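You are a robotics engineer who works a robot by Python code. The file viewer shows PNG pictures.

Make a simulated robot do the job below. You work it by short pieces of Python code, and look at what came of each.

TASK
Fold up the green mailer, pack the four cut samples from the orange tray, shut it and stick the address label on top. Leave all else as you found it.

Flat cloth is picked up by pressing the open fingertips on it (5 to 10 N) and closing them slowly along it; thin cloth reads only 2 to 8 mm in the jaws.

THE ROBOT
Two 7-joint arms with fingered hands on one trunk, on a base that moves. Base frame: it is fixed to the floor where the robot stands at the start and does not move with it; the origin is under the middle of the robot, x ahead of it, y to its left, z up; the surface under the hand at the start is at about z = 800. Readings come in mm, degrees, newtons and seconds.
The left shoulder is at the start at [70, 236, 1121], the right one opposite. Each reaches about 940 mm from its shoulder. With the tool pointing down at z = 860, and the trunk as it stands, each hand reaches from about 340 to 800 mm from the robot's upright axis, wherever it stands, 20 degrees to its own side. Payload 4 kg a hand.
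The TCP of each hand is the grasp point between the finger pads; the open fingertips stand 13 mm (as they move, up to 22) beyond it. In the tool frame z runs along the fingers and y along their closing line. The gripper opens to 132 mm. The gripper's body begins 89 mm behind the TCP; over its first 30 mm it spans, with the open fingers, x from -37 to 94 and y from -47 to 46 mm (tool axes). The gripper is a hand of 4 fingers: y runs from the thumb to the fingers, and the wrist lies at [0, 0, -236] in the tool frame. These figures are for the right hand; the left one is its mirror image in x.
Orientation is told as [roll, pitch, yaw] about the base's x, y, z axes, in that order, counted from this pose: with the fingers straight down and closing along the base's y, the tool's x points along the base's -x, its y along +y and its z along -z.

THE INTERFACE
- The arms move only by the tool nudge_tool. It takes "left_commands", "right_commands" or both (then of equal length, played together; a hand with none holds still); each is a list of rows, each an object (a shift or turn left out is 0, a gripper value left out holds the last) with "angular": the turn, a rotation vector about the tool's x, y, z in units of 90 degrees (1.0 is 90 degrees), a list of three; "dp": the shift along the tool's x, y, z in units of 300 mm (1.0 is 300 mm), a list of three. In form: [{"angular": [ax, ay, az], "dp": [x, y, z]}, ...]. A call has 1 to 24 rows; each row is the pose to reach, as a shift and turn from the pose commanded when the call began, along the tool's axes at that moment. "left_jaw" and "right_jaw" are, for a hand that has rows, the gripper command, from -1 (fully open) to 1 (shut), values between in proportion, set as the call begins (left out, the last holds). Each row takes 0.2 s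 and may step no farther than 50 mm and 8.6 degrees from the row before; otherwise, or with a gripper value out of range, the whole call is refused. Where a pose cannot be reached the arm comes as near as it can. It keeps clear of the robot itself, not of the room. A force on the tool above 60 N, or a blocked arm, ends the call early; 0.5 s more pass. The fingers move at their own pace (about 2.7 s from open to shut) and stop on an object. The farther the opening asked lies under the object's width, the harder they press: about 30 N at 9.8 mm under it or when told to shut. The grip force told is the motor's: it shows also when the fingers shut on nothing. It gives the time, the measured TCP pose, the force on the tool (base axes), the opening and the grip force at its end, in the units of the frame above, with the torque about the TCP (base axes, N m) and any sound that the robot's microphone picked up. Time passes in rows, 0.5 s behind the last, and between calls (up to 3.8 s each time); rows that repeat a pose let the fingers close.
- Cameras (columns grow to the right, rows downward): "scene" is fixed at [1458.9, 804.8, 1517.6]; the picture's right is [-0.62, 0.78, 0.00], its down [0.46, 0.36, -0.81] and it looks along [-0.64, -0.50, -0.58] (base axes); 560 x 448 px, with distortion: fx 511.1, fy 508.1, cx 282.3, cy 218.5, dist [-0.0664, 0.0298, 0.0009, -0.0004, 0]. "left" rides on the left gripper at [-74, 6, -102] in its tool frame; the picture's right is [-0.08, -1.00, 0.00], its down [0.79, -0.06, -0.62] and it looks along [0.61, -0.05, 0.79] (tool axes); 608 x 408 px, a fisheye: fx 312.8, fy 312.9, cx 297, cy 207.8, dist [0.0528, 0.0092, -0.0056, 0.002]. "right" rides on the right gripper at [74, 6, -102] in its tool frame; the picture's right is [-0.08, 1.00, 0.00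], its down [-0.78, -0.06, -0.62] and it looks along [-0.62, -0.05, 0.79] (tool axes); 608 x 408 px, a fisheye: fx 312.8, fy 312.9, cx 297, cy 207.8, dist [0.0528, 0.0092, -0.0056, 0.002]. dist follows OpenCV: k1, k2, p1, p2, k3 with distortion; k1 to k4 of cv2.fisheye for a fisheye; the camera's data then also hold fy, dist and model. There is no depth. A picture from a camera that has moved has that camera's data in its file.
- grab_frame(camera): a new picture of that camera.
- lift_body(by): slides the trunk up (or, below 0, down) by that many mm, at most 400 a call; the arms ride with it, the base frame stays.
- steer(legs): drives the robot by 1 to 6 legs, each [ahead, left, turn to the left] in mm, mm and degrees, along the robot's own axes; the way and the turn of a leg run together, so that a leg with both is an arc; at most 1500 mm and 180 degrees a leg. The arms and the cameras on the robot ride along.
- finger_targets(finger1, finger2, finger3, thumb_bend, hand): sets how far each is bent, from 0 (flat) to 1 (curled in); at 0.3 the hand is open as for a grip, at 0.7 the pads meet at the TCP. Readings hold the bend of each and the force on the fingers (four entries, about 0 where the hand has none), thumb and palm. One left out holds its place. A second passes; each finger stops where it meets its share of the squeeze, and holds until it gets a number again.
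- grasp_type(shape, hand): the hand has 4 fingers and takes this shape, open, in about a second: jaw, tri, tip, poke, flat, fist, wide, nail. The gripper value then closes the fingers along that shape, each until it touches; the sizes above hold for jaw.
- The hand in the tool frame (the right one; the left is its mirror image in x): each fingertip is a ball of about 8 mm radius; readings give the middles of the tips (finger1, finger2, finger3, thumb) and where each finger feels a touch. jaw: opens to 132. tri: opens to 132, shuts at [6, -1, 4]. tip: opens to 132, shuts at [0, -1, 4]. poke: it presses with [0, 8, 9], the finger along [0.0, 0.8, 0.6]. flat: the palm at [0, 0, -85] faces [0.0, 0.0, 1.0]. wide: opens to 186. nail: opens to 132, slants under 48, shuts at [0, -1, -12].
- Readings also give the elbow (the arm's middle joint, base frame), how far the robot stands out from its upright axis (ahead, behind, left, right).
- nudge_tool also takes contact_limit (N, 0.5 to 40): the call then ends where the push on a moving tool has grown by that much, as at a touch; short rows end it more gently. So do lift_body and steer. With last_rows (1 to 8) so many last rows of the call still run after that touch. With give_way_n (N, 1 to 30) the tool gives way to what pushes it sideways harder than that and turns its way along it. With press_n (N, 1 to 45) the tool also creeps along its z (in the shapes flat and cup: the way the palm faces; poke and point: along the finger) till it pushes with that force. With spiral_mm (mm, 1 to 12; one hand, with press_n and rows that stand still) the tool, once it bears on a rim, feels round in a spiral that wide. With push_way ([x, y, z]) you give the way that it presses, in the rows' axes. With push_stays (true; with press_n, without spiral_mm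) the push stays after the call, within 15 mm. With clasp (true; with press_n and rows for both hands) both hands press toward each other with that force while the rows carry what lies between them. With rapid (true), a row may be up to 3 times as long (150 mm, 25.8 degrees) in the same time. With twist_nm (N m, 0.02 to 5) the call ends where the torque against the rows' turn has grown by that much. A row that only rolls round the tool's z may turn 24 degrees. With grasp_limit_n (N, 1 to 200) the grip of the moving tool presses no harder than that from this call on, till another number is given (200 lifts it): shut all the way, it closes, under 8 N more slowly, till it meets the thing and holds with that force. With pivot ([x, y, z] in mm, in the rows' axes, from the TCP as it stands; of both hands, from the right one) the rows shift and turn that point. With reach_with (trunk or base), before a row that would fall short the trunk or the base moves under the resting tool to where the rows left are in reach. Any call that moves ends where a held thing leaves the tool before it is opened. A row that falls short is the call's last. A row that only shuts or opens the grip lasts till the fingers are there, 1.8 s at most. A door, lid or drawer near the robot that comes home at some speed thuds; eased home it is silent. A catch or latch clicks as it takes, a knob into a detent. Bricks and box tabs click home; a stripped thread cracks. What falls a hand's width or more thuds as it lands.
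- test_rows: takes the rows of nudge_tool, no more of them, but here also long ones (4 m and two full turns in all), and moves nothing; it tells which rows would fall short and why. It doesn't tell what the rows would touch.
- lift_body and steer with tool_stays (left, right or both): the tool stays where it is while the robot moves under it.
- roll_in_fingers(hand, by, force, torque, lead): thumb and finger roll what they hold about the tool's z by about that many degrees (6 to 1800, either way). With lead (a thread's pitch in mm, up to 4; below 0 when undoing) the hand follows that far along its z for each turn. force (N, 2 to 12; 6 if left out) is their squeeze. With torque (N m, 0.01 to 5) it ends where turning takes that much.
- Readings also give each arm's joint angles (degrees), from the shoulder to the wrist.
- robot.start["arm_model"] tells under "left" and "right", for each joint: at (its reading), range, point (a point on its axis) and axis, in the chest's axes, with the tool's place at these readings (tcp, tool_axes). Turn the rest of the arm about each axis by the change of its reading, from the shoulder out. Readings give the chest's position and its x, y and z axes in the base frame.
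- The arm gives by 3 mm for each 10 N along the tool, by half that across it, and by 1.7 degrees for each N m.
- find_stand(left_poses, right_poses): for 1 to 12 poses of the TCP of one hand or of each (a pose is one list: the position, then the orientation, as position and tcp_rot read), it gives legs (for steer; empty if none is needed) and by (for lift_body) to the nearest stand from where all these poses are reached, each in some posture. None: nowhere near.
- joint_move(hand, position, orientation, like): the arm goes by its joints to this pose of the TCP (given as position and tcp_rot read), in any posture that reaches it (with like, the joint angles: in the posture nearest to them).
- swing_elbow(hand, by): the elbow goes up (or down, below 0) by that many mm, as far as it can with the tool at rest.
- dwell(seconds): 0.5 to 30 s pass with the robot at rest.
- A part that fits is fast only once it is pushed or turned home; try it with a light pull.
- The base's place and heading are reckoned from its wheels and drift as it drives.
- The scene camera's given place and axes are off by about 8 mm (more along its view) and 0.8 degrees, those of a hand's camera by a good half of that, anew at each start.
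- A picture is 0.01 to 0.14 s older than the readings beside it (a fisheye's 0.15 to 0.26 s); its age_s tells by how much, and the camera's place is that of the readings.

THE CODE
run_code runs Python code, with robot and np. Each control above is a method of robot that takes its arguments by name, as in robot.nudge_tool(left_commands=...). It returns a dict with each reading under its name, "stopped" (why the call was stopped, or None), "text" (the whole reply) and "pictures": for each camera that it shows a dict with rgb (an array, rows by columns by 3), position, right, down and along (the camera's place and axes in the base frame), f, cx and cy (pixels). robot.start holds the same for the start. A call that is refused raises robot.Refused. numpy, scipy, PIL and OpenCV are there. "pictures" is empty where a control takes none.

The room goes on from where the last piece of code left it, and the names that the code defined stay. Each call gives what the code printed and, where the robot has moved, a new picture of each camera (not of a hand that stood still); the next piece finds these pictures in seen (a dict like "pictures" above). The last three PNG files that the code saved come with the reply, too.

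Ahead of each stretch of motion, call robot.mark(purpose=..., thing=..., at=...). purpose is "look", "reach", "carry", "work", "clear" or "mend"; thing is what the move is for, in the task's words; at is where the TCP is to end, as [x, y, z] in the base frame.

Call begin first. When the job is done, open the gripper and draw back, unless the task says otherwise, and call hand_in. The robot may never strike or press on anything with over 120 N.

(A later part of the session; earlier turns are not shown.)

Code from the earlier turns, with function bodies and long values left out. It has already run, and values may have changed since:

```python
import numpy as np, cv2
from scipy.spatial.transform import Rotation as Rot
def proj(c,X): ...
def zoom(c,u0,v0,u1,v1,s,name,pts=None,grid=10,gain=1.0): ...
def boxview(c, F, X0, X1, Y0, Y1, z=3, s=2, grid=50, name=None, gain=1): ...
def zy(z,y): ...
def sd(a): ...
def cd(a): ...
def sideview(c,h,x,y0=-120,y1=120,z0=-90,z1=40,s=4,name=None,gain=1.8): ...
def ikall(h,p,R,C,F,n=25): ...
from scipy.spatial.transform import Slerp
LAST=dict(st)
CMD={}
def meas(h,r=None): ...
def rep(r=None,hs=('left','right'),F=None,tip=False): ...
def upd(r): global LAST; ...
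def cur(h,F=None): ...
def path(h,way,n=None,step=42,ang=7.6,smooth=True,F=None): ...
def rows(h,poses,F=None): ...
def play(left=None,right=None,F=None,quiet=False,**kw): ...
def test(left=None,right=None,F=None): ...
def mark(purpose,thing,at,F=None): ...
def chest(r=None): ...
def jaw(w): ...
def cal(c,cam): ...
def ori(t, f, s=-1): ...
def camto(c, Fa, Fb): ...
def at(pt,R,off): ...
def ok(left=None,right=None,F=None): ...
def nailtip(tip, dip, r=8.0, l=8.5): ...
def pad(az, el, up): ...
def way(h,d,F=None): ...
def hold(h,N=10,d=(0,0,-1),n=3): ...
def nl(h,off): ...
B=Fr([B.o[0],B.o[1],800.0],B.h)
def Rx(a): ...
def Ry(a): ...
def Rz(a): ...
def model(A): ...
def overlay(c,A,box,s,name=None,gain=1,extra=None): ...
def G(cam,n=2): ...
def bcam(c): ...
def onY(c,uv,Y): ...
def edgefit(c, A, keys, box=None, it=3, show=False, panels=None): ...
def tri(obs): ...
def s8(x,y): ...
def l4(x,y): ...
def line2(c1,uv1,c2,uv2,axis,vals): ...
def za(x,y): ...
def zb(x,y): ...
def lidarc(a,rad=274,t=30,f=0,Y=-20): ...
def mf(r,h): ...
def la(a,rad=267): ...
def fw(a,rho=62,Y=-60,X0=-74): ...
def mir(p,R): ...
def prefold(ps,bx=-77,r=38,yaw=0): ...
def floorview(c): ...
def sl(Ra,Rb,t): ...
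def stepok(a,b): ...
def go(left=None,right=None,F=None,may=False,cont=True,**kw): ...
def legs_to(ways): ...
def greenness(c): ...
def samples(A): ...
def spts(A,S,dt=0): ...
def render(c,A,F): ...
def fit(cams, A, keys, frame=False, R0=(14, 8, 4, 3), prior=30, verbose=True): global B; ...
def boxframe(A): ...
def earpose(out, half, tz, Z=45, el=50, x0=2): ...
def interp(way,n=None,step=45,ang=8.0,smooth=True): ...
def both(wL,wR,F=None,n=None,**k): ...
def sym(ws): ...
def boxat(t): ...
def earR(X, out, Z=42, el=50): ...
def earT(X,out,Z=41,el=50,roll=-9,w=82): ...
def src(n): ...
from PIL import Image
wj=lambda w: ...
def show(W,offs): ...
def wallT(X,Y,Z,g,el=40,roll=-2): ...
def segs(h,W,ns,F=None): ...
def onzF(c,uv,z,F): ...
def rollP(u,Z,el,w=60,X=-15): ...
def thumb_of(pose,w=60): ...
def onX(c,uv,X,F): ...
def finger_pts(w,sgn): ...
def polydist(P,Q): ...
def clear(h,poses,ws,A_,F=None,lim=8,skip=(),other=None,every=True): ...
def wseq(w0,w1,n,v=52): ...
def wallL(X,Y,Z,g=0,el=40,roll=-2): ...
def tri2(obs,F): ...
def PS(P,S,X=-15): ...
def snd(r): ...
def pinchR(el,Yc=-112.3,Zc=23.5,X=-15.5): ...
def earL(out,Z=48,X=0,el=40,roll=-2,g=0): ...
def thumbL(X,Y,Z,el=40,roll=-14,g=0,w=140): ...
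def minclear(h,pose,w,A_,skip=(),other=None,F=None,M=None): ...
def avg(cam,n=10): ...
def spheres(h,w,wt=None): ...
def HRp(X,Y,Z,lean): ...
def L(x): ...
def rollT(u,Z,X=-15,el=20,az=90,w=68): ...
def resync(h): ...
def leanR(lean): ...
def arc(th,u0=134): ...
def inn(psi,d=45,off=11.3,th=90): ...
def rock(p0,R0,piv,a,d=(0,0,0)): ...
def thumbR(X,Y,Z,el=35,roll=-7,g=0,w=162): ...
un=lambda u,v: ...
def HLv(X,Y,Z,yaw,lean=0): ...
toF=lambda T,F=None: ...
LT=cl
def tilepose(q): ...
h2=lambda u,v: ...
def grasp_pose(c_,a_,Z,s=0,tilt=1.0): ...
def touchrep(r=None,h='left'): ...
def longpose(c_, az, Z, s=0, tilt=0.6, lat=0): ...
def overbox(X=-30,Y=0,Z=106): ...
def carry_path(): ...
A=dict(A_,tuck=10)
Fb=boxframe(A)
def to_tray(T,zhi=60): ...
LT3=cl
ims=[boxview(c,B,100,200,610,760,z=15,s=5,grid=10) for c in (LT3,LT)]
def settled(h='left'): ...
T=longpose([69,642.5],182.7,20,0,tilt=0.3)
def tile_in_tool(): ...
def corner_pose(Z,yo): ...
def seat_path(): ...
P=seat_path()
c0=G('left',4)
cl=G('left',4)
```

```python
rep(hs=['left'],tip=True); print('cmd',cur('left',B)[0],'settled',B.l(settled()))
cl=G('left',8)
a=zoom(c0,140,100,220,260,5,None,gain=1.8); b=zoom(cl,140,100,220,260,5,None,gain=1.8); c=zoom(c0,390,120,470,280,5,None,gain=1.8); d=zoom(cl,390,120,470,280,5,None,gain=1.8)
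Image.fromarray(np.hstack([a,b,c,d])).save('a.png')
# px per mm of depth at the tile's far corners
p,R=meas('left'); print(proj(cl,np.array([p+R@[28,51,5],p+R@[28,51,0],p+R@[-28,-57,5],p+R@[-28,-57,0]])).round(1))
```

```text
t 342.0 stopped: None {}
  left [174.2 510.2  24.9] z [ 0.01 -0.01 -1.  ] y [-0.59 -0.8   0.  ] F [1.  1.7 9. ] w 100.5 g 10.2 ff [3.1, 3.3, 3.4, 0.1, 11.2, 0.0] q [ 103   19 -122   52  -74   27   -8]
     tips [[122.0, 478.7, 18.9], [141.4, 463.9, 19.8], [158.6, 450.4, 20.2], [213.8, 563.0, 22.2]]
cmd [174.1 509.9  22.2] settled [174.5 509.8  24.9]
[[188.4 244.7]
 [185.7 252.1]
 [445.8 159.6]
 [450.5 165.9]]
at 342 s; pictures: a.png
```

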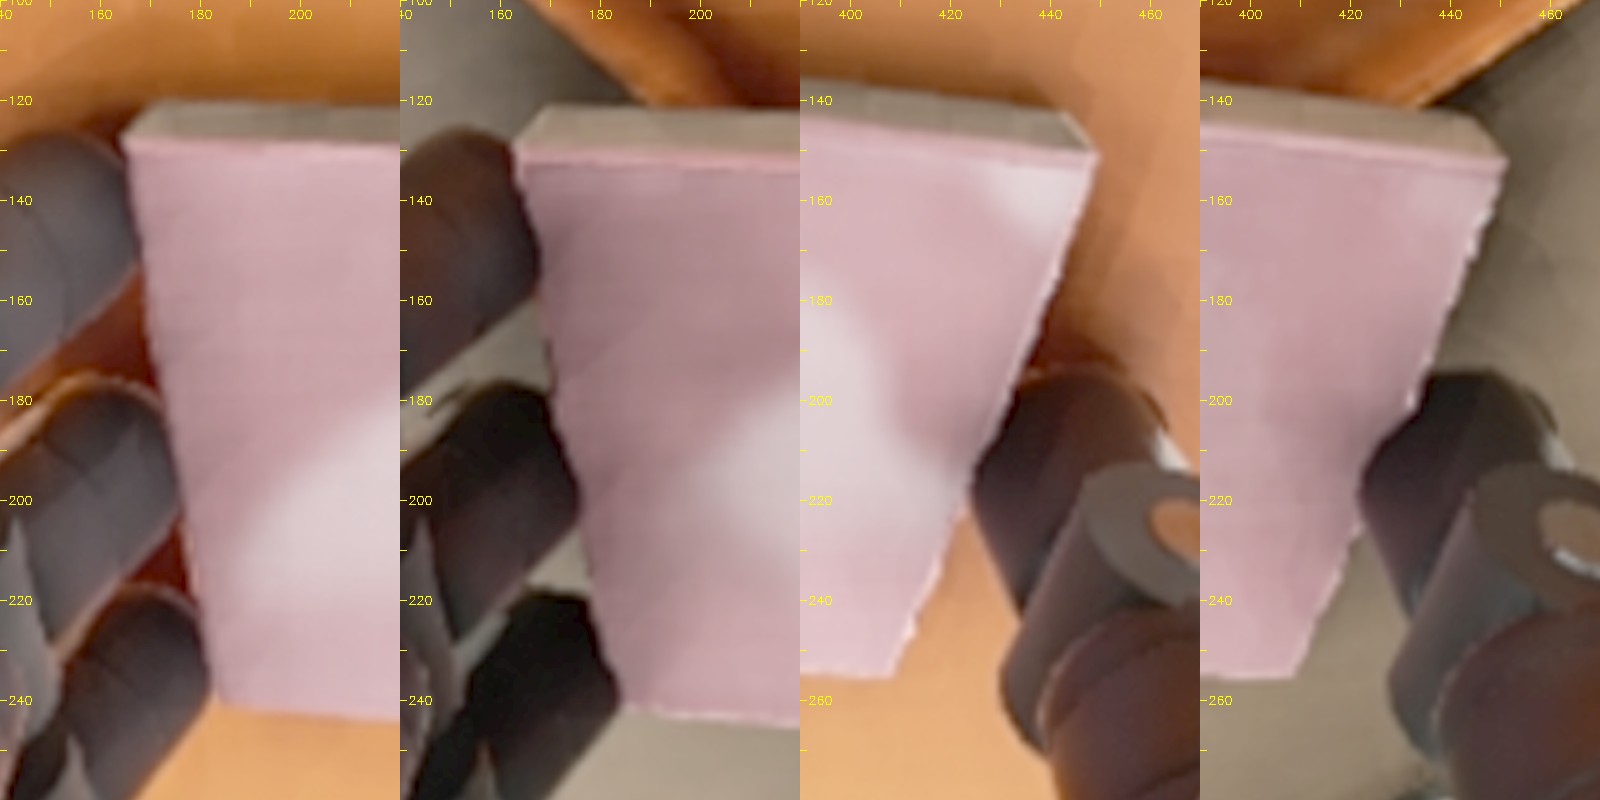

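```python
p0,R0=cur('left',B)
mark('work','pink sample',p0+[0,0,-4],B)
r=go(left=[(p0+[0,0,-z],R0) for z in (2.5,5,7)],F=B,cont=False,may=True); rep(hs=['left'],tip=True); touchrep()
cl=G('left',8)
a=zoom(c0,140,100,220,260,5,None,gain=1.8); b=zoom(cl,140,100,220,260,5,None,gain=1.8); c=zoom(c0,390,120,470,280,5,None,gain=1.8); d=zoom(cl,390,120,470,280,5,None,gain=1.8)
Image.fromarray(np.hstack([a,b,c,d])).save('a.png')
```

```text
t 343.1 stopped: None {}
  left [174.2 509.5  14.1] z [ 0.01 -0.01 -1.  ] y [-0.6 -0.8  0. ] F [0.8 2.  3.9] w 99.4 g 10.3 ff [2.5, 2.5, 2.9, 0.0, 8.7, 0.0] q [ 102   19 -122   52  -73   26   -8]
t 343.1 stopped: None {}
  left [174.2 509.5  14.1] z [ 0.01 -0.01 -1.  ] y [-0.6 -0.8  0. ] F [0.8 2.  3.9] w 99.4 g 10.3 ff [2.5, 2.5, 2.9, 0.0, 8.7, 0.0] q [ 102   19 -122   52  -73   26   -8]
     tips [[122.9, 479.7, 8.1], [141.8, 465.5, 9.6], [159.5, 450.7, 9.4], [211.5, 559.5, 11.1]]
   contact rel. to tip centre: dz 0.7, horiz 2.7 Z 8.8
   contact rel. to tip centre: dz 14.5, horiz 1.9 Z 24.1
   contact rel. to tip centre: dz 12.2, horiz 1.7 Z 21.6
   contact rel. to tip centre: dz 5.8, horiz 6.4 Z 16.9
at 343 s; pictures: scene, left, a.png
```

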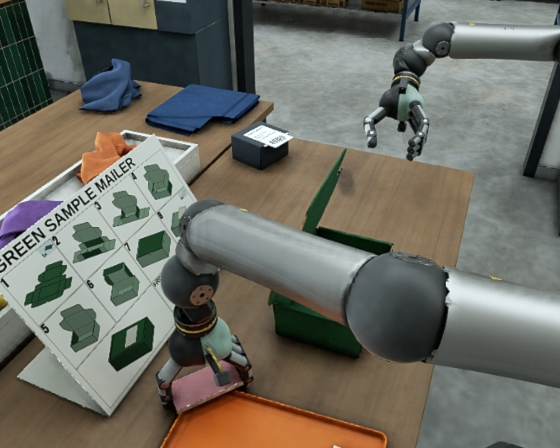

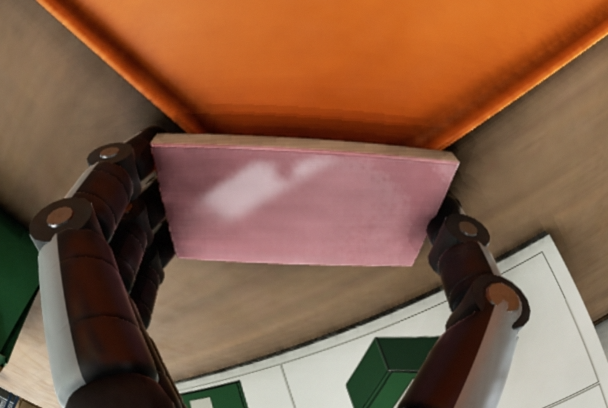

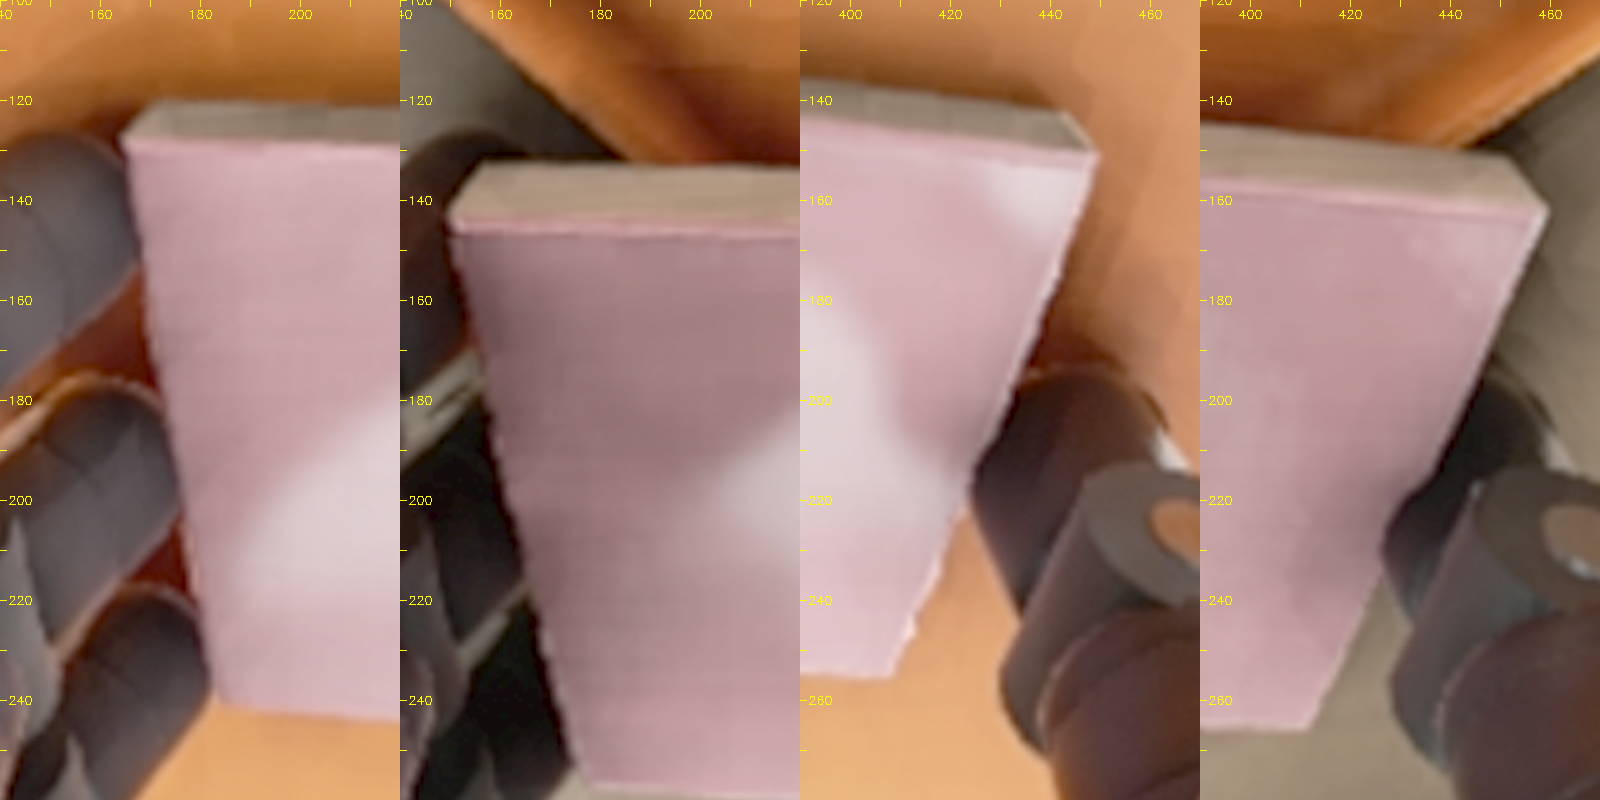

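```python
def box_path(Y=10,Zend=34,X=-29):
    p0,R0=cur('left',Fb); T=HLv(X,Y,Zend,0); S_=Slerp([0,1],Rot.from_matrix([R0,T[1]])); S=lambda t:S_(t).as_matrix()
    W=[(p0+[-3,0,24],R0),(np.array([55,280,78.]),S(0.3)),(np.array([-32,222,110.]),S(0.8)),(np.array([-37,90,112.]),S(1)),(np.array([X-4,Y+6,100.]),S(1)),(np.array([X,Y,65.]),S(1)),T]
    return [(p0+[0,0,8],R0)]+interp([(p0+[0,0,8],R0)]+W,step=38,ang=7)
P=box_path(); clear('left',P,102,A,lim=12,every=False,other=[(cur('right',Fb),60)]); print(len(P))
mark('carry','pink sample',P[-1][0],Fb)
r=go(left=P,F=Fb,cont=False,may=True); rep(hs=['left'],F=Fb,tip=True); touchrep(); snd(r)
cl=G('left',4); Image.fromarray(cl['rgb']).resize((1216,816),Image.BICUBIC).save('l.png')
```

```text
0 [136 269  23] w102 table:f1.0 10
13 [-29  10  70] w102 tuck:wrist 8
14 [-29  10  34] w102 tuck:wrist 3
15
t 347.1 stopped: None {}
  left [-29.3  11.7  30.6] z [-0.  0. -1.] y [ 0. -1. -0.] F [ 0.4  0.1 -1.8] w 97.8 g 9.8 ff [2.3, 3.3, 3.3, 0.0, 9.1, 0.0] q [ 111    5 -115   90  -67   21   85]
t 347.1 stopped: None {}
  left [-29.3  11.7  30.6] z [-0.  0. -1.] y [ 0. -1. -0.] F [ 0.4  0.1 -1.8] w 97.8 g 9.8 ff [2.3, 3.3, 3.3, 0.0, 9.1, 0.0] q [ 111    5 -115   90  -67   21   85]
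     tips [[-52.8, -42.8, 24.6], [-29.1, -43.0, 25.8], [-6.1, -44.3, 25.3], [-29.4, 73.8, 28.0]]
   contact rel. to tip centre: dz 19.7, horiz 0.9 Z 44.3
   contact rel. to tip centre: dz 15.6, horiz 0.9 Z 41.4
   contact rel. to tip centre: dz 12.6, horiz 2.2 Z 37.9
   contact rel. to tip centre: dz 4.7, horiz 5.9 Z 32.7
SOUND: []
at 347 s; pictures: scene, left, l.png
```

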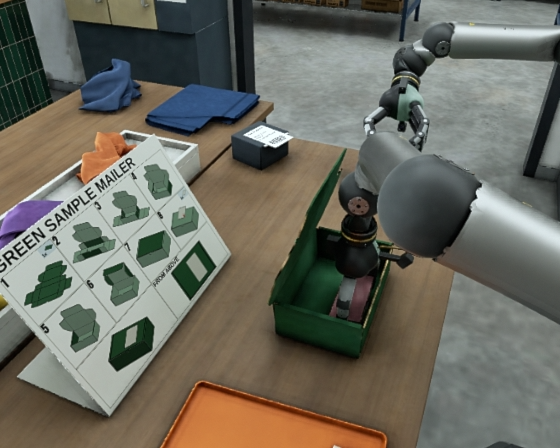

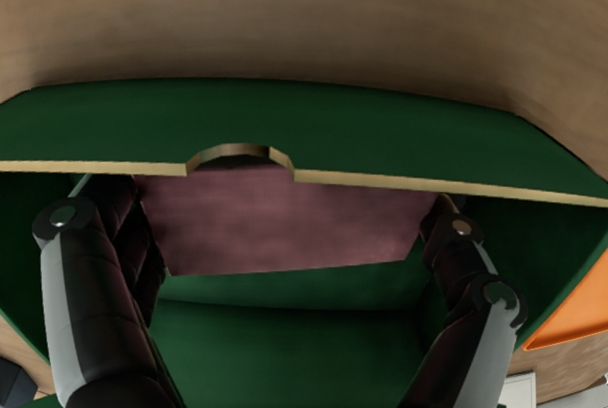

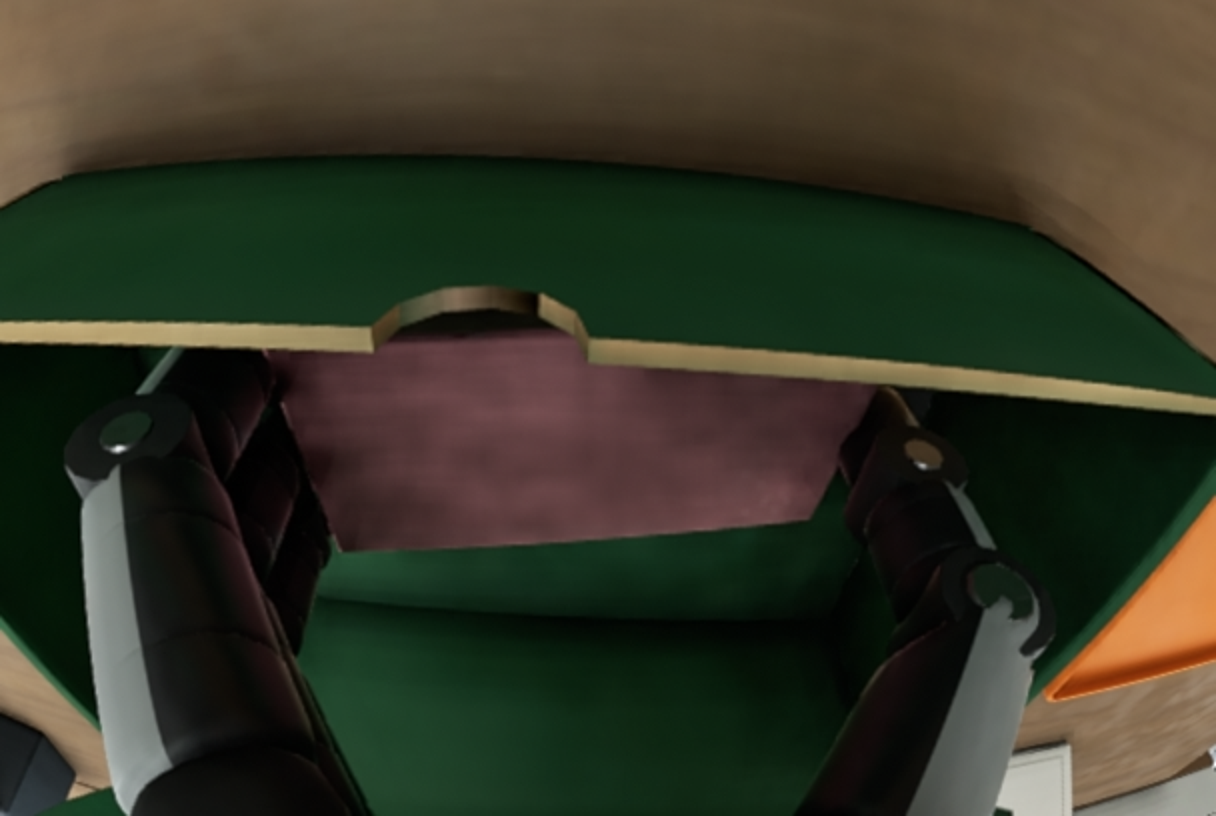

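```python
CMD['left']=meas('left'); p0,R0=cur('left',Fb)
R1=Rx(2.2)@R0; print((R1@[0,55,5])[2],(R1@[0,-62,2.6])[2])
r=go(left=[(p0+[0,0,-z],R1) for z in (5,8,10.5,13)],F=Fb,contact_limit=2.5,cont=False); rep(hs=['left'],F=Fb,tip=True)
p0,R0=cur('left',Fb)
r=go(left=[(p0,R0)]*2,F=Fb,left_jaw=wj(120)); snd(r)
cl=G('left',4); Image.fromarray(cl['rgb']).resize((1216,816),Image.BICUBIC).save('l.png')
```

```text
-7.29874361091298 -0.0014145940865977645
t 348.6 stopped: stopped in row 4 (left hand): the force on the tool changed by as much as was asked; the commanded pose now lies on the row's line, as far along as the tool got {}
  left [-30.8  11.8  20.7] z [-0.    0.04 -1.  ] y [ 0.   -1.   -0.04] F [-0.6  0.1 -1. ] w 97.7 g 10.1 ff [2.4, 3.1, 3.1, 0.0, 9.8, 0.0] q [ 110    3 -116   89  -68   20   85]
t 348.6 stopped: stopped in row 4 (left hand): the force on the tool changed by as much as was asked; the commanded pose now lies on the row's line, as far along as the tool got {}
  left [-30.8  11.8  20.7] z [-0.    0.04 -1.  ] y [ 0.   -1.   -0.04] F [-0.6  0.1 -1. ] w 97.7 g 10.1 ff [2.4, 3.1, 3.1, 0.0, 9.8, 0.0] q [ 110    3 -116   89  -68   20   85]
     tips [[-54.3, -42.4, 12.4], [-30.6, -42.7, 13.7], [-7.6, -43.9, 13.3], [-30.9, 74.0, 20.6]]
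t 350.4 stopped: None {}
  left [-30.8  11.8  21. ] z [-0.    0.04 -1.  ] y [ 0.   -1.   -0.04] F [-0.6 -0.5  0.1] w 120.8 g 0.0 ff [0.1, 0.1, 0.0, 0.1, 0.6, 0.0] q [ 110    3 -116   89  -68   20   85]
SOUND: []
at 350 s; pictures: scene, left, l.png
```

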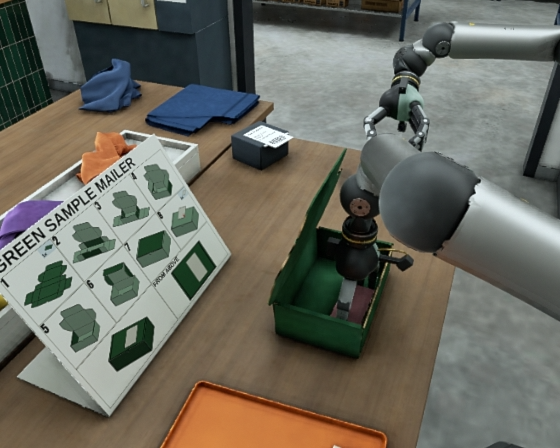

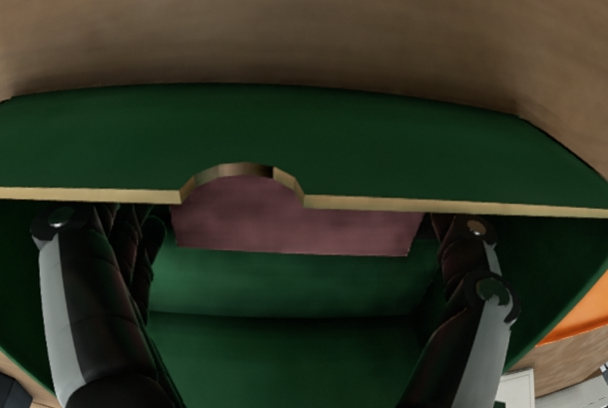

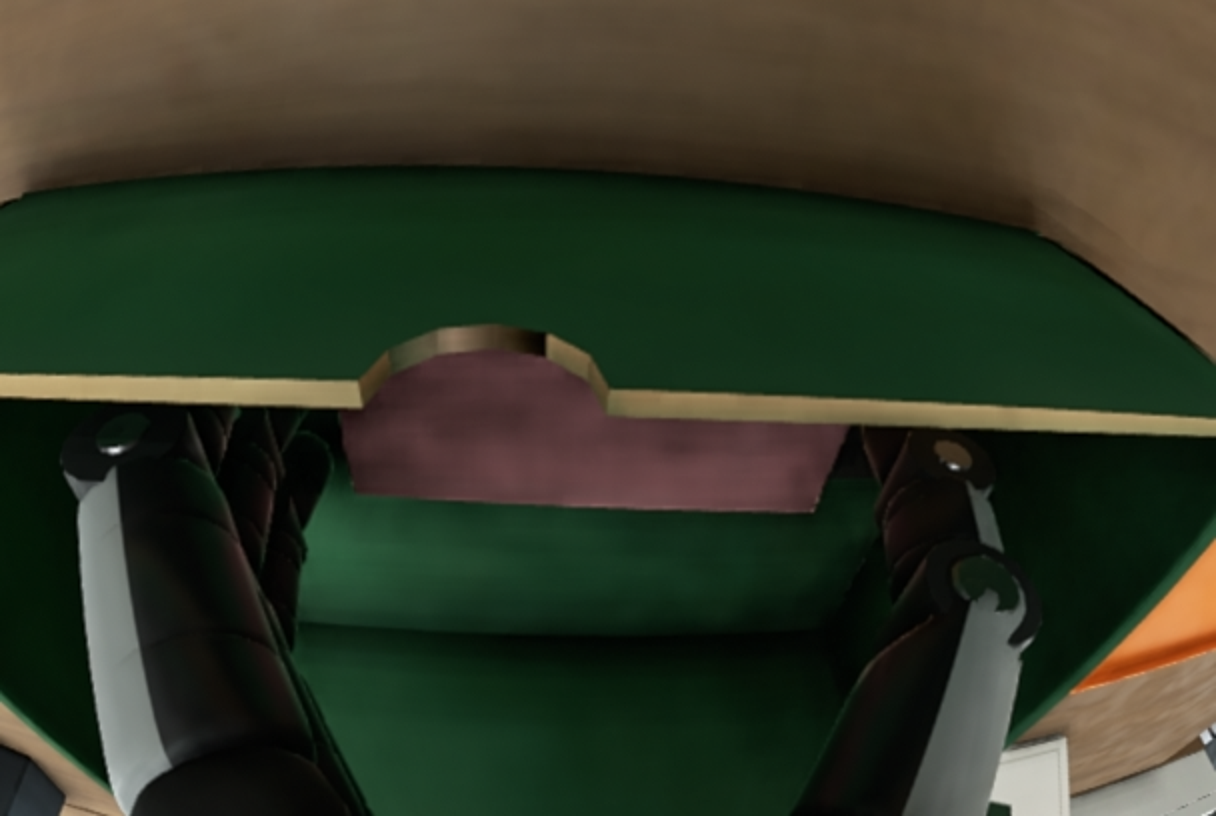

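```python
def out_and_to(T,zhi=60):
    T=toF(T); p0,R0=cur('left',Fb); Rv=HLv(0,0,0,0)[1]; S_=Slerp([0,1],Rot.from_matrix([Rv,T[1]])); S=lambda t:S_(t).as_matrix()
    W=[(np.array([p0[0]-1,p0[1],65.]),Rv),(np.array([-35,p0[1]+6,102.]),Rv),(np.array([-40,95,113.]),S(0.1)),(np.array([-55,205,108.]),S(0.42)),(np.array([0.75*T[0][0]-14,0.75*T[0][1]+55,zhi+10]),S(0.88)),(T[0]+[0,0,12],T[1]),T]
    return [(p0+[0,0,10],R0)]+interp([(p0+[0,0,10],R0)]+W,step=45,ang=8.2)
cb=np.array([-81.5,655]); ub=np.array([cd(4.5),sd(4.5)])
T=longpose(cb+28*ub,184.5,33,0,tilt=0.3)
P=out_and_to(T); clear('left',P,121,A,lim=8,every=False); print(len(P))
mark('reach','blue sample',T[0]+[0,0,-9],B)
r=go(left=P,F=Fb,left_jaw=wj(121)); rep(hs=['left'],tip=True); print(cur('left',B)[0],B.l(settled()))
cl=G('left',6); Image.fromarray(cl['rgb']).resize((1216,816),Image.BICUBIC).save('l.png')
```

```text
0 [-31  12  31] w121 tuck:wrist 5
15
t 354.4 stopped: None {}
  left [-71.6 439.5  34.7] z [-0.01 -0.01 -1.  ] y [-1.    0.03  0.01] F [-0.2 -0.6  0.7] w 121.9 g 0.1 ff [0.1, 0.0, 0.0, 0.1, 0.0, 0.0] q [ 128   63 -137  106  -74   13  -53]
t 354.4 stopped: None {}
  left [-50.4 657.8  34.7] z [-0.01 -0.01 -1.  ] y [-1.   -0.08  0.01] F [-0.1 -0.6  0.7] w 121.9 g 0.1 ff [0.1, 0.0, 0.0, 0.1, 0.0, 0.0] q [ 128   63 -137  106  -74   13  -53]
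     tips [[-119.9, 675.6, 29.3], [-118.7, 653.3, 30.7], [-117.3, 629.7, 30.4], [20.3, 663.0, 29.5]]
[-50.4 657.8  34.7] [-51.1 657.5  32.9]
at 354 s; pictures: scene, left, l.png
```

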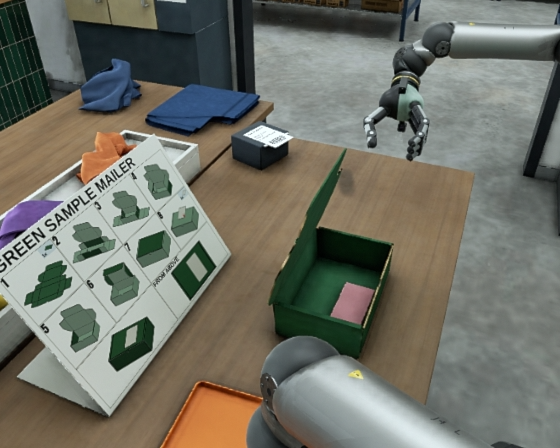

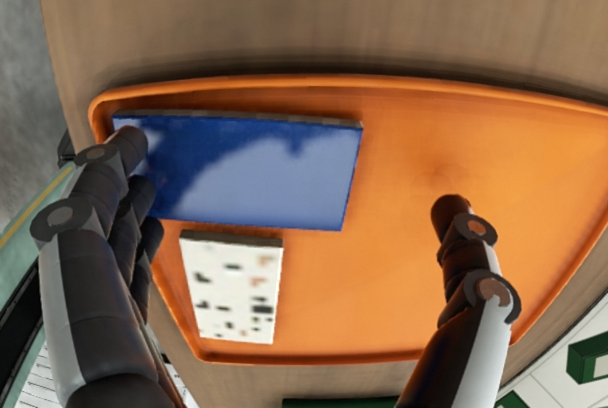

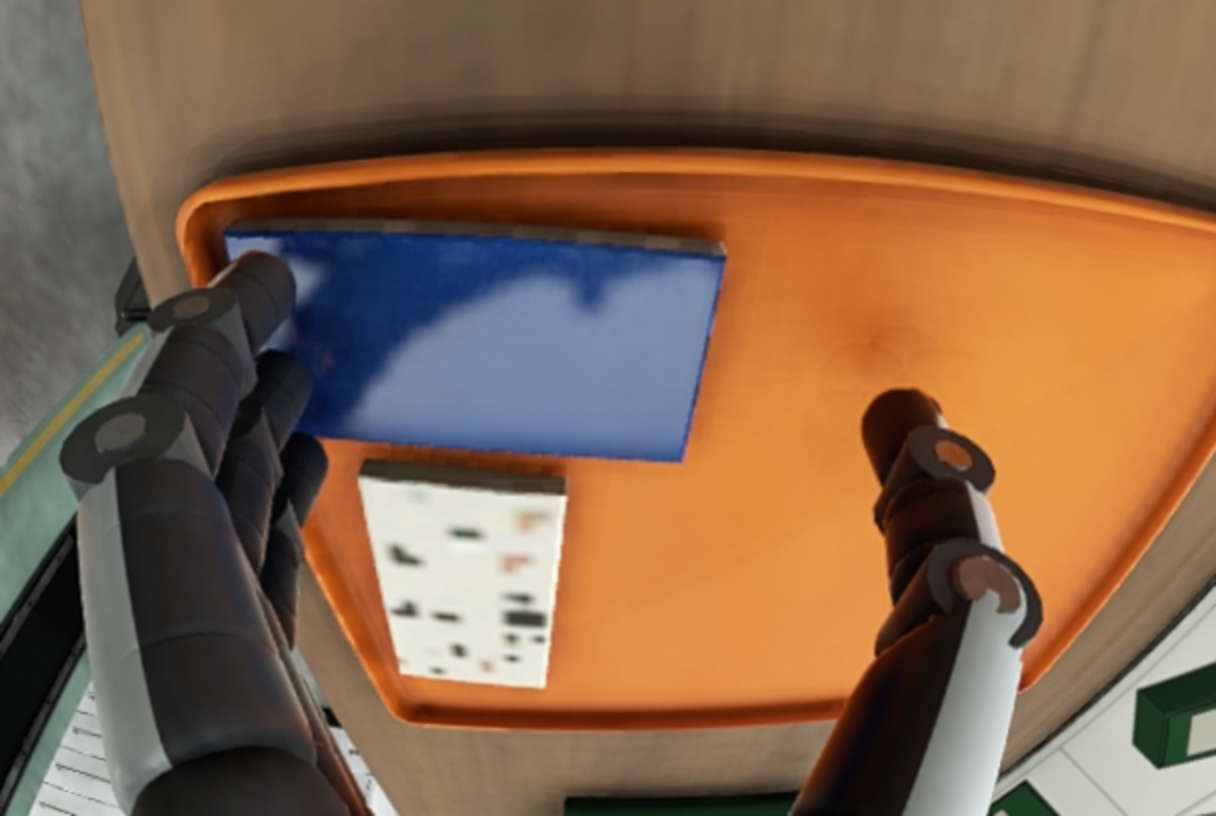

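```python
CMD['left']=(settled(),meas('left')[1]); p0,R0=cur('left',B)
mark('work','blue sample',p0+[28,2,-8],B)
r=go(left=[(p0+[0,0,-5],R0),(p0+[0,0,-8.5],R0)],F=B)
p0,R0=cur('left',B)
r=go(left=[(p0,R0)]+[(p0+s*np.r_[ub,0],R0) for s in (4,12,21,28)],F=B,press_n=4.5); rep(hs=['left'],tip=True)
cl=G('left',6); Image.fromarray(cl['rgb']).resize((1216,816),Image.BICUBIC).save('l.png')
```

```text
t 355.1 stopped: None {}
  left [-52.8 657.1  24.9] z [-0.01 -0.01 -1.  ] y [-1.   -0.08  0.01] F [1.3 0.5 2.1] w 121.8 g 0.0 ff [1.9, 0.5, 0.2, 0.0, 0.0, 0.1] q [ 127   63 -137  106  -73   12  -53]
t 356.6 stopped: None {}
  left [-24.8 658.5  23. ] z [-0.02 -0.01 -1.  ] y [-1.   -0.08  0.02] F [-1.2  0.2  4.2] w 121.2 g 0.1 ff [1.3, 1.7, 1.1, 0.1, 0.0, 0.0] q [ 124   58 -136  100  -71   15  -55]
t 356.6 stopped: None {}
  left [-24.8 658.5  23. ] z [-0.02 -0.01 -1.  ] y [-1.   -0.08  0.02] F [-1.2  0.2  4.2] w 121.2 g 0.1 ff [1.3, 1.7, 1.1, 0.1, 0.0, 0.0] q [ 124   58 -136  100  -71   15  -55]
     tips [[-96.3, 675.8, 18.2], [-92.6, 652.8, 19.5], [-93.6, 630.9, 18.9], [45.9, 663.7, 17.2]]
at 357 s; pictures: scene, left, l.png
```

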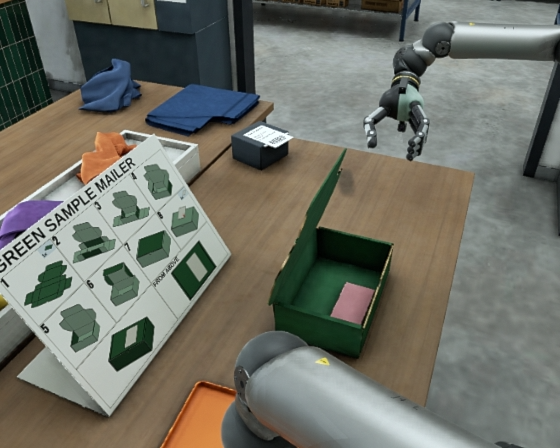

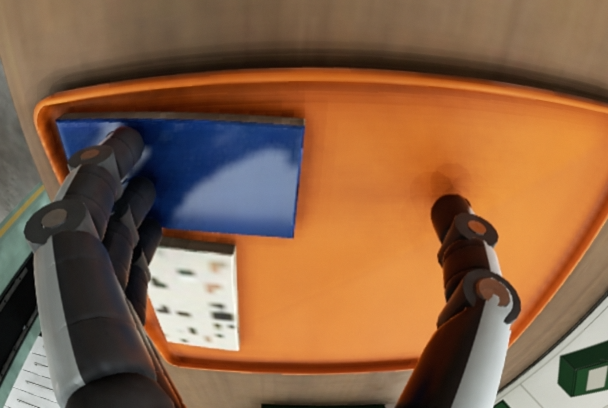

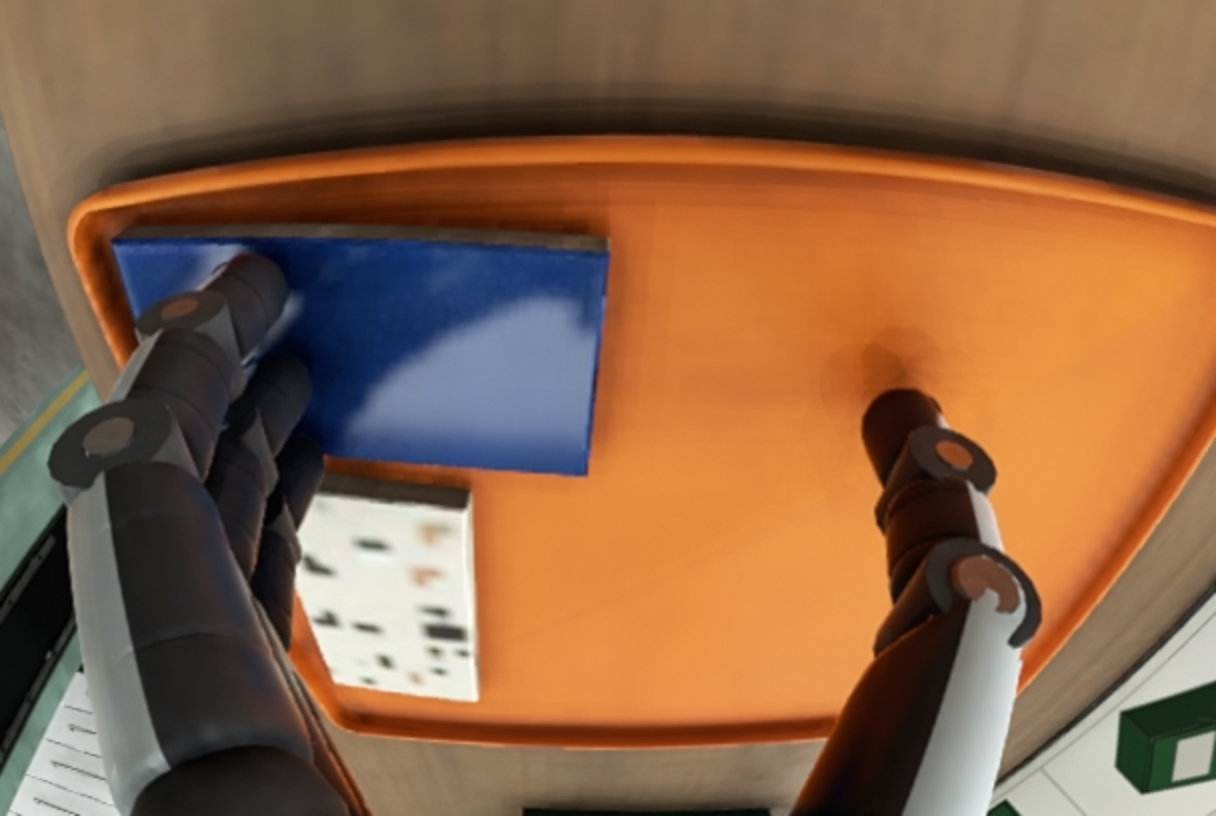

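```python
cl=G('left',16); LT4=cl
zoom(cl,20,80,130,200,9,'a.png',gain=1.5)
ims=[boxview(cl,B,-165,-105,620,710,z=z,s=7,grid=10) for z in (11,14)]
Image.fromarray(np.hstack(ims)).save('b.png')
print(B.l(cl['position']))
print(onzF(cl,[h2(113,243),h2(609,251),h2(588,474)],11,B).round(1))
```

```text
[-34.5 737.9 122.6]
[[-137.   681.5   11. ]
 [ -26.3  691.4   11. ]
 [ -21.4  633.4   11. ]]
at 357 s; pictures: a.png, b.png
```

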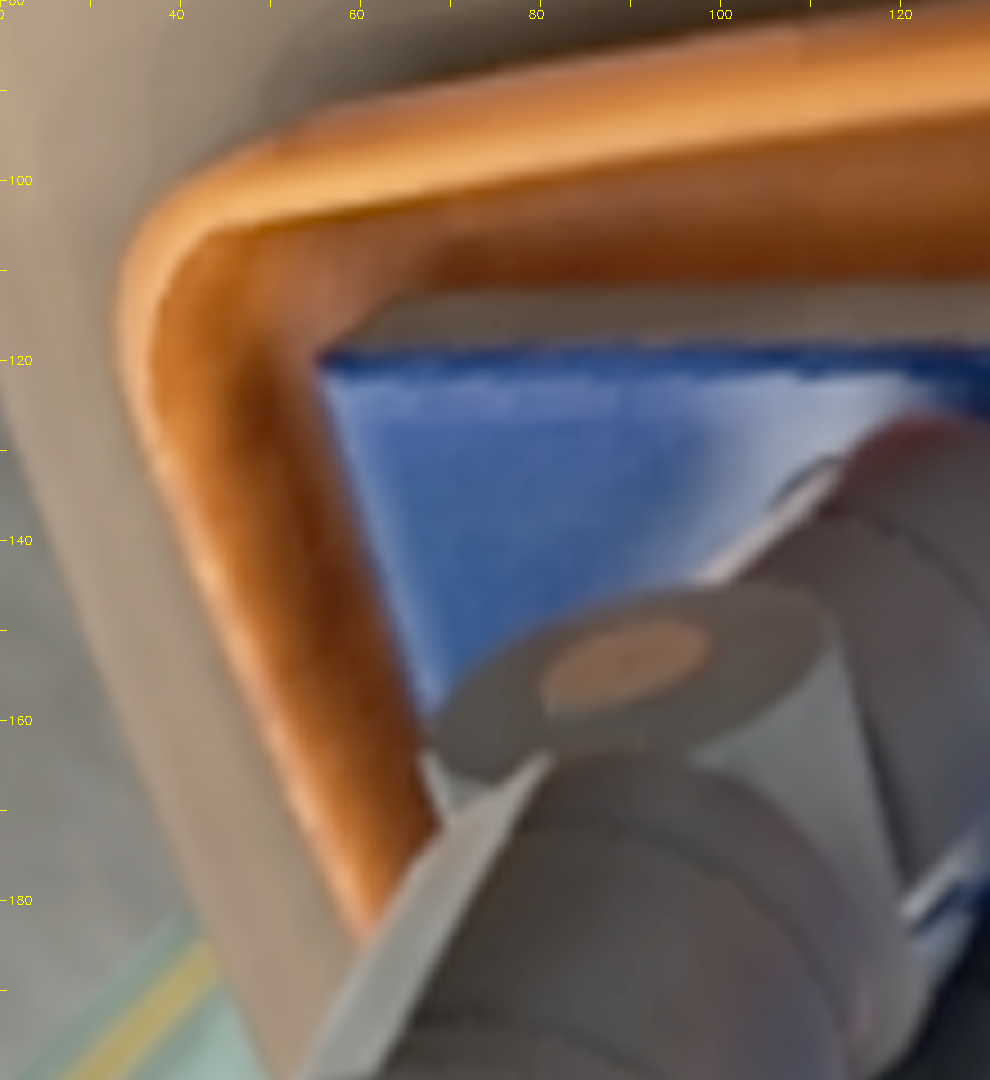

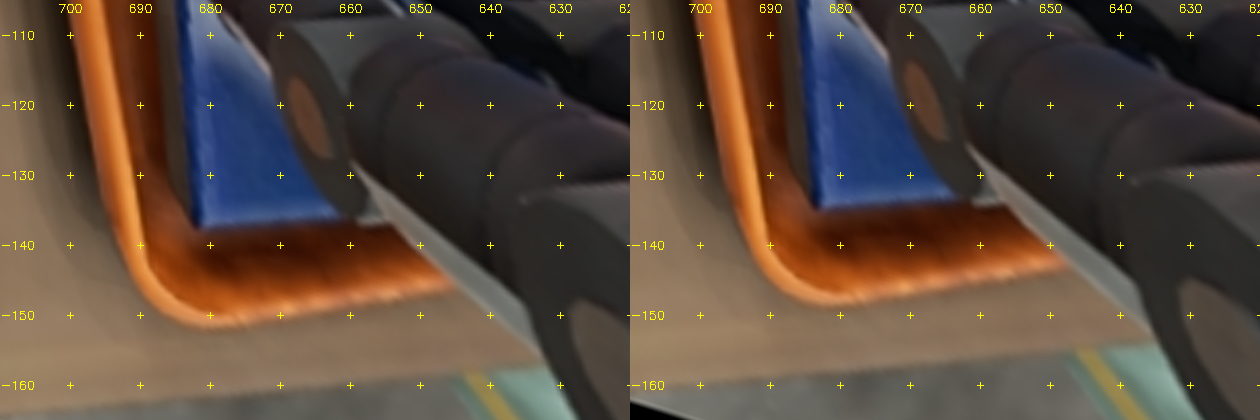

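```python
p0,R0=cur('left',B)
cw=np.array([-77.5,557.5]); aw=-87.1; uw=np.array([cd(aw),sd(aw)])
T=longpose(cw,aw,31,4.5,tilt=0.3); print(T[0],[(T[0]+T[1]@np.array(v)).round(1) for v in ([23,64.5,5],[-23,64.5,5],[0,-66.5,4])])
S_=Slerp([0,1],Rot.from_matrix([R0,T[1]]))
P=[(p0+[0,0,9],R0)]+interp([(p0+[0,0,9],R0),(0.85*p0+0.15*T[0]+[0,0,18],S_(0.15).as_matrix()),(0.1*p0+0.9*T[0]+[0,0,12],S_(0.9).as_matrix()),T],ang=8.2); print(len(P))
mark('reach','white sample',T[0]+[0,0,-14],B)
r=go(left=P,F=B,left_jaw=wj(113)); rep(hs=['left'],tip=True); print(cur('left',B)[0],B.l(settled()))
cl=G('left',8); Image.fromarray(cl['rgb']).resize((1216,816),Image.BICUBIC).save('l.png')
```

```text
[-77.2 552.   31. ] [array([-51. , 488.8,  26.3]), array([-96.9, 486.4,  26.3]), array([-80.6, 618.4,  26.7])]
12
t 359.4 stopped: None {}
  left [-78.4 551.2  32.6] z [-0. -0. -1.] y [ 0.06 -1.    0.  ] F [ 0.  -0.8 -0.3] w 112.1 g 0.1 ff [0.0, 0.1, 0.0, 0.1, 0.0, 0.1] q [ 120   59 -124  122  -76    9   56]
t 359.4 stopped: None {}
  left [-78.4 551.2  32.6] z [-0. -0. -1.] y [ 0.06 -1.    0.  ] F [ 0.  -0.8 -0.3] w 112.1 g 0.1 ff [0.0, 0.1, 0.0, 0.1, 0.0, 0.1] q [ 120   59 -124  122  -76    9   56]
     tips [[-98.0, 484.4, 28.2], [-74.1, 486.2, 28.0], [-51.7, 486.6, 27.9], [-82.2, 617.4, 28.5]]
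[-77.2 552.   31. ] [-77.7 551.2  33.6]
at 359 s; pictures: scene, left, l.png
```

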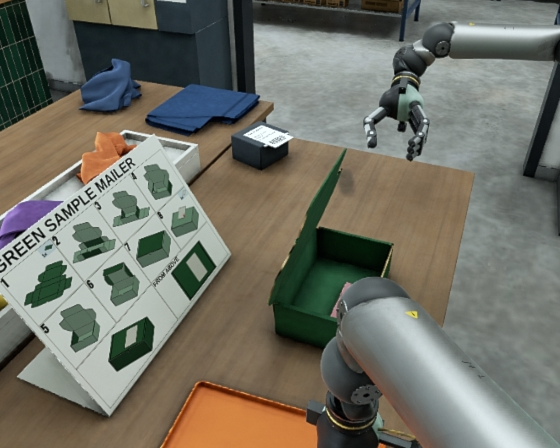

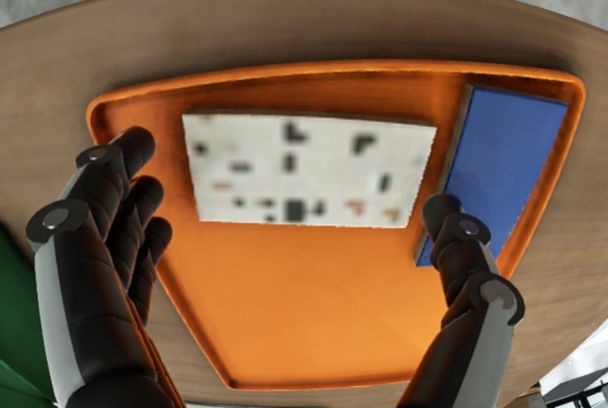

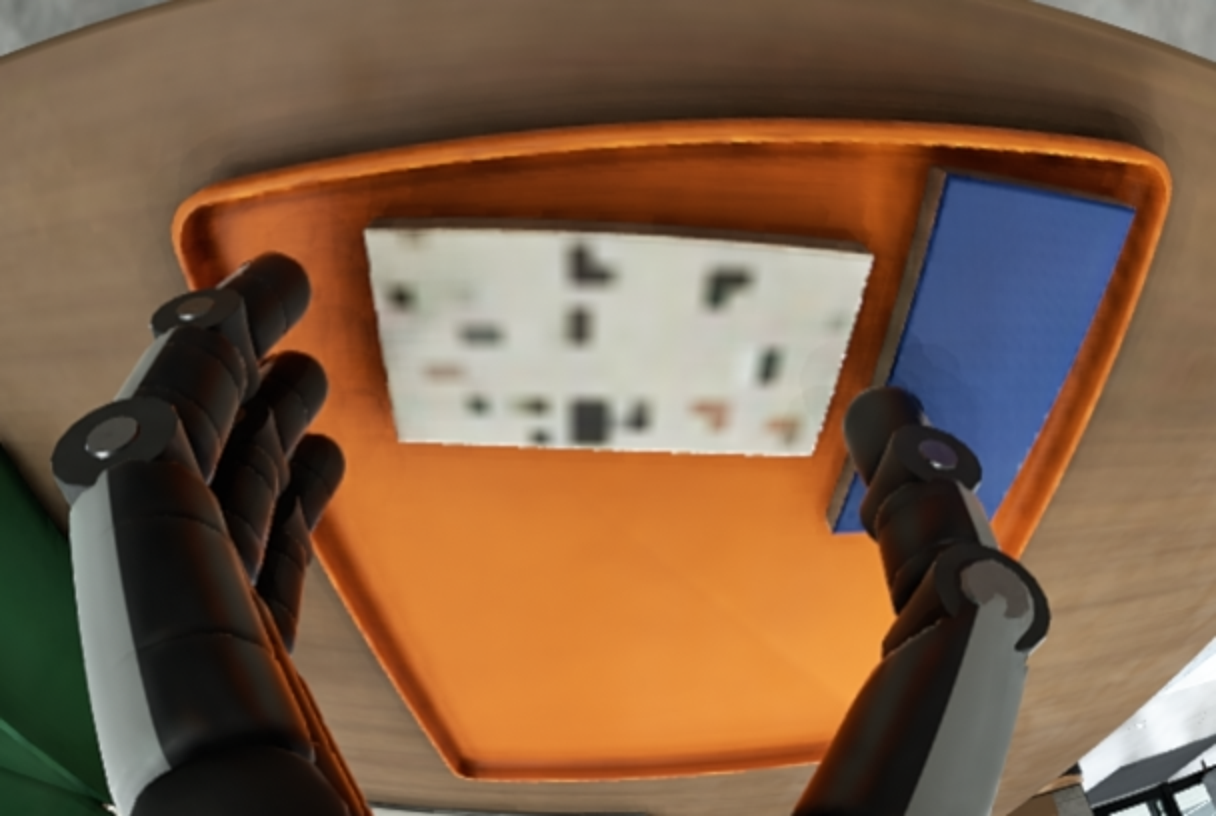

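```python
LT5=cl
q=onzF(cl,[h2(*p) for p in [(363,230),(873,256),(814,456),(400,442)]],13.5,B); c_,a_=tilepose(q); print(q.round(1),c_,a_,np.linalg.norm(np.diff(np.vstack([q,q[:1]]),axis=0),axis=1).round(1))
print('blue',onzF(cl,[h2(946,173),h2(833,532),h2(1136,208)],13.5,B).round(1))
print('thumb',B.l(settled())+B.R.T@meas('left')[1]@[0,-66,4])
boxview(cl,B,-145,-20,440,660,z=16.5,s=5,grid=10,name='b.png');
```

```text
[[-107.   499.    13.5]
 [-116.8  606.1   13.5]
 [ -60.5  612.    13.5]
 [ -50.3  504.9   13.5]] [-83.6 555.5] -84.66561686667973 [107.5  56.5 107.6  57. ]
blue [[-138.2  615.9   13.5]
 [ -32.3  629.4   13.5]
 [-145.3  671.6   13.5]]
thumb [-81.4 617.   29.3]
at 359 s; pictures: b.png
```

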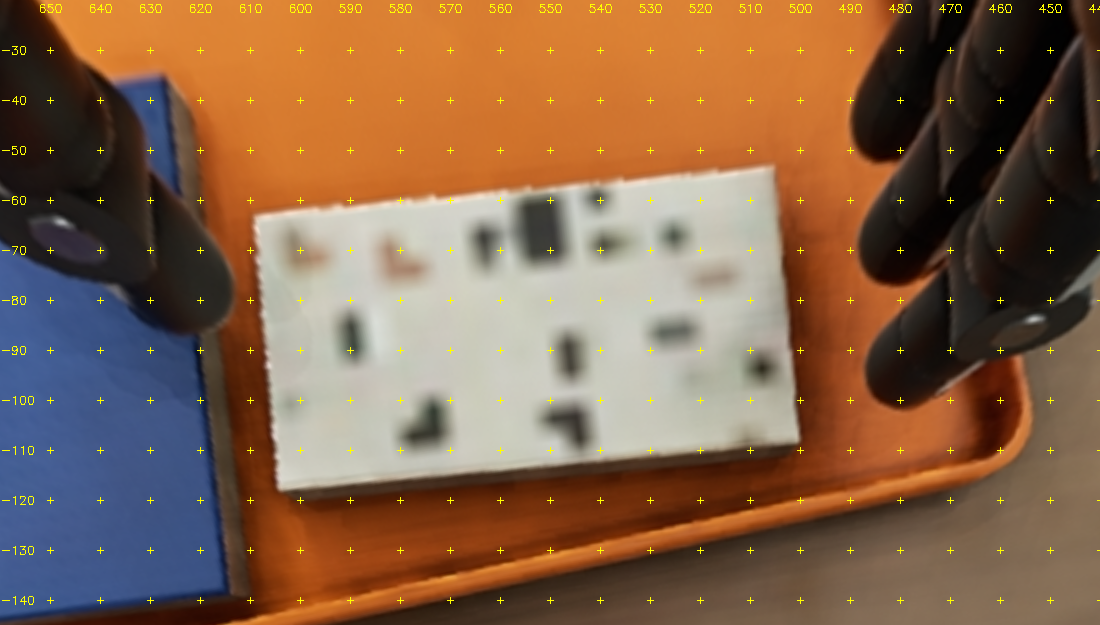

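```python
CMD['left']=(settled(),meas('left')[1])
T=longpose([-81,555.5],-86,20,5.0,tilt=0.3); print((T[0]+T[1]@np.array([0,-66,4])).round(1))
u=np.array([cd(-86),sd(-86),0])
mark('reach','white sample',T[0]+[0,-4,-4],B)
r=go(left=[(T[0]+[0,0,6],T[1]),(T[0]+[0,0,2],T[1]),(T[0]+1.5*u+[0,0,0],T[1]),(T[0]+3.5*u+[0,0,-1.5],T[1])],F=B); rep(hs=['left'],tip=True)
r=go(left=[cur('left',B)]*2,F=B,press_n=5); rep(hs=['left'],tip=True); touchrep()
```

```text
[-85.2 615.4  15.7]
t 360.6 stopped: None {}
  left [-80.5 547.7  20.7] z [ 0.    0.02 -1.  ] y [ 0.07 -1.   -0.02] F [-1.   0.7  9.6] w 113.8 g 0.0 ff [0.0, 0.0, 0.0, 0.1, 10.1, 0.0] q [ 118   58 -124  122  -75    7   58]
t 360.6 stopped: None {}
  left [-80.5 547.7  20.7] z [ 0.    0.02 -1.  ] y [ 0.07 -1.   -0.02] F [-1.   0.7  9.6] w 113.8 g 0.0 ff [0.0, 0.0, 0.0, 0.1, 10.1, 0.0] q [ 118   58 -124  122  -75    7   58]
     tips [[-99.4, 480.7, 14.9], [-75.6, 482.8, 14.9], [-53.2, 483.4, 14.8], [-84.8, 616.6, 20.0]]
t 361.5 stopped: None {}
  left [-81.1 548.2  22.2] z [ 0.    0.02 -1.  ] y [ 0.07 -1.   -0.02] F [-0.5  2.7  9.4] w 113.6 g 0.0 ff [0.0, 0.0, 0.0, 0.0, 9.2, 0.1] q [ 119   58 -124  122  -75    7   58]
t 361.5 stopped: None {}
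  left [-81.1 548.2  22.2] z [ 0.    0.02 -1.  ] y [ 0.07 -1.   -0.02] F [-0.5  2.7  9.4] w 113.6 g 0.0 ff [0.0, 0.0, 0.0, 0.0, 9.2, 0.1] q [ 119   58 -124  122  -75    7   58]
     tips [[-100.0, 481.3, 16.3], [-76.2, 483.4, 16.3], [-53.8, 484.0, 16.2], [-85.4, 614.7, 20.0]]
   -
   -
   -
   contact rel. to tip centre: dz -7.2, horiz 1.1 Z 12.7
at 361 s; pictures: scene, left
```

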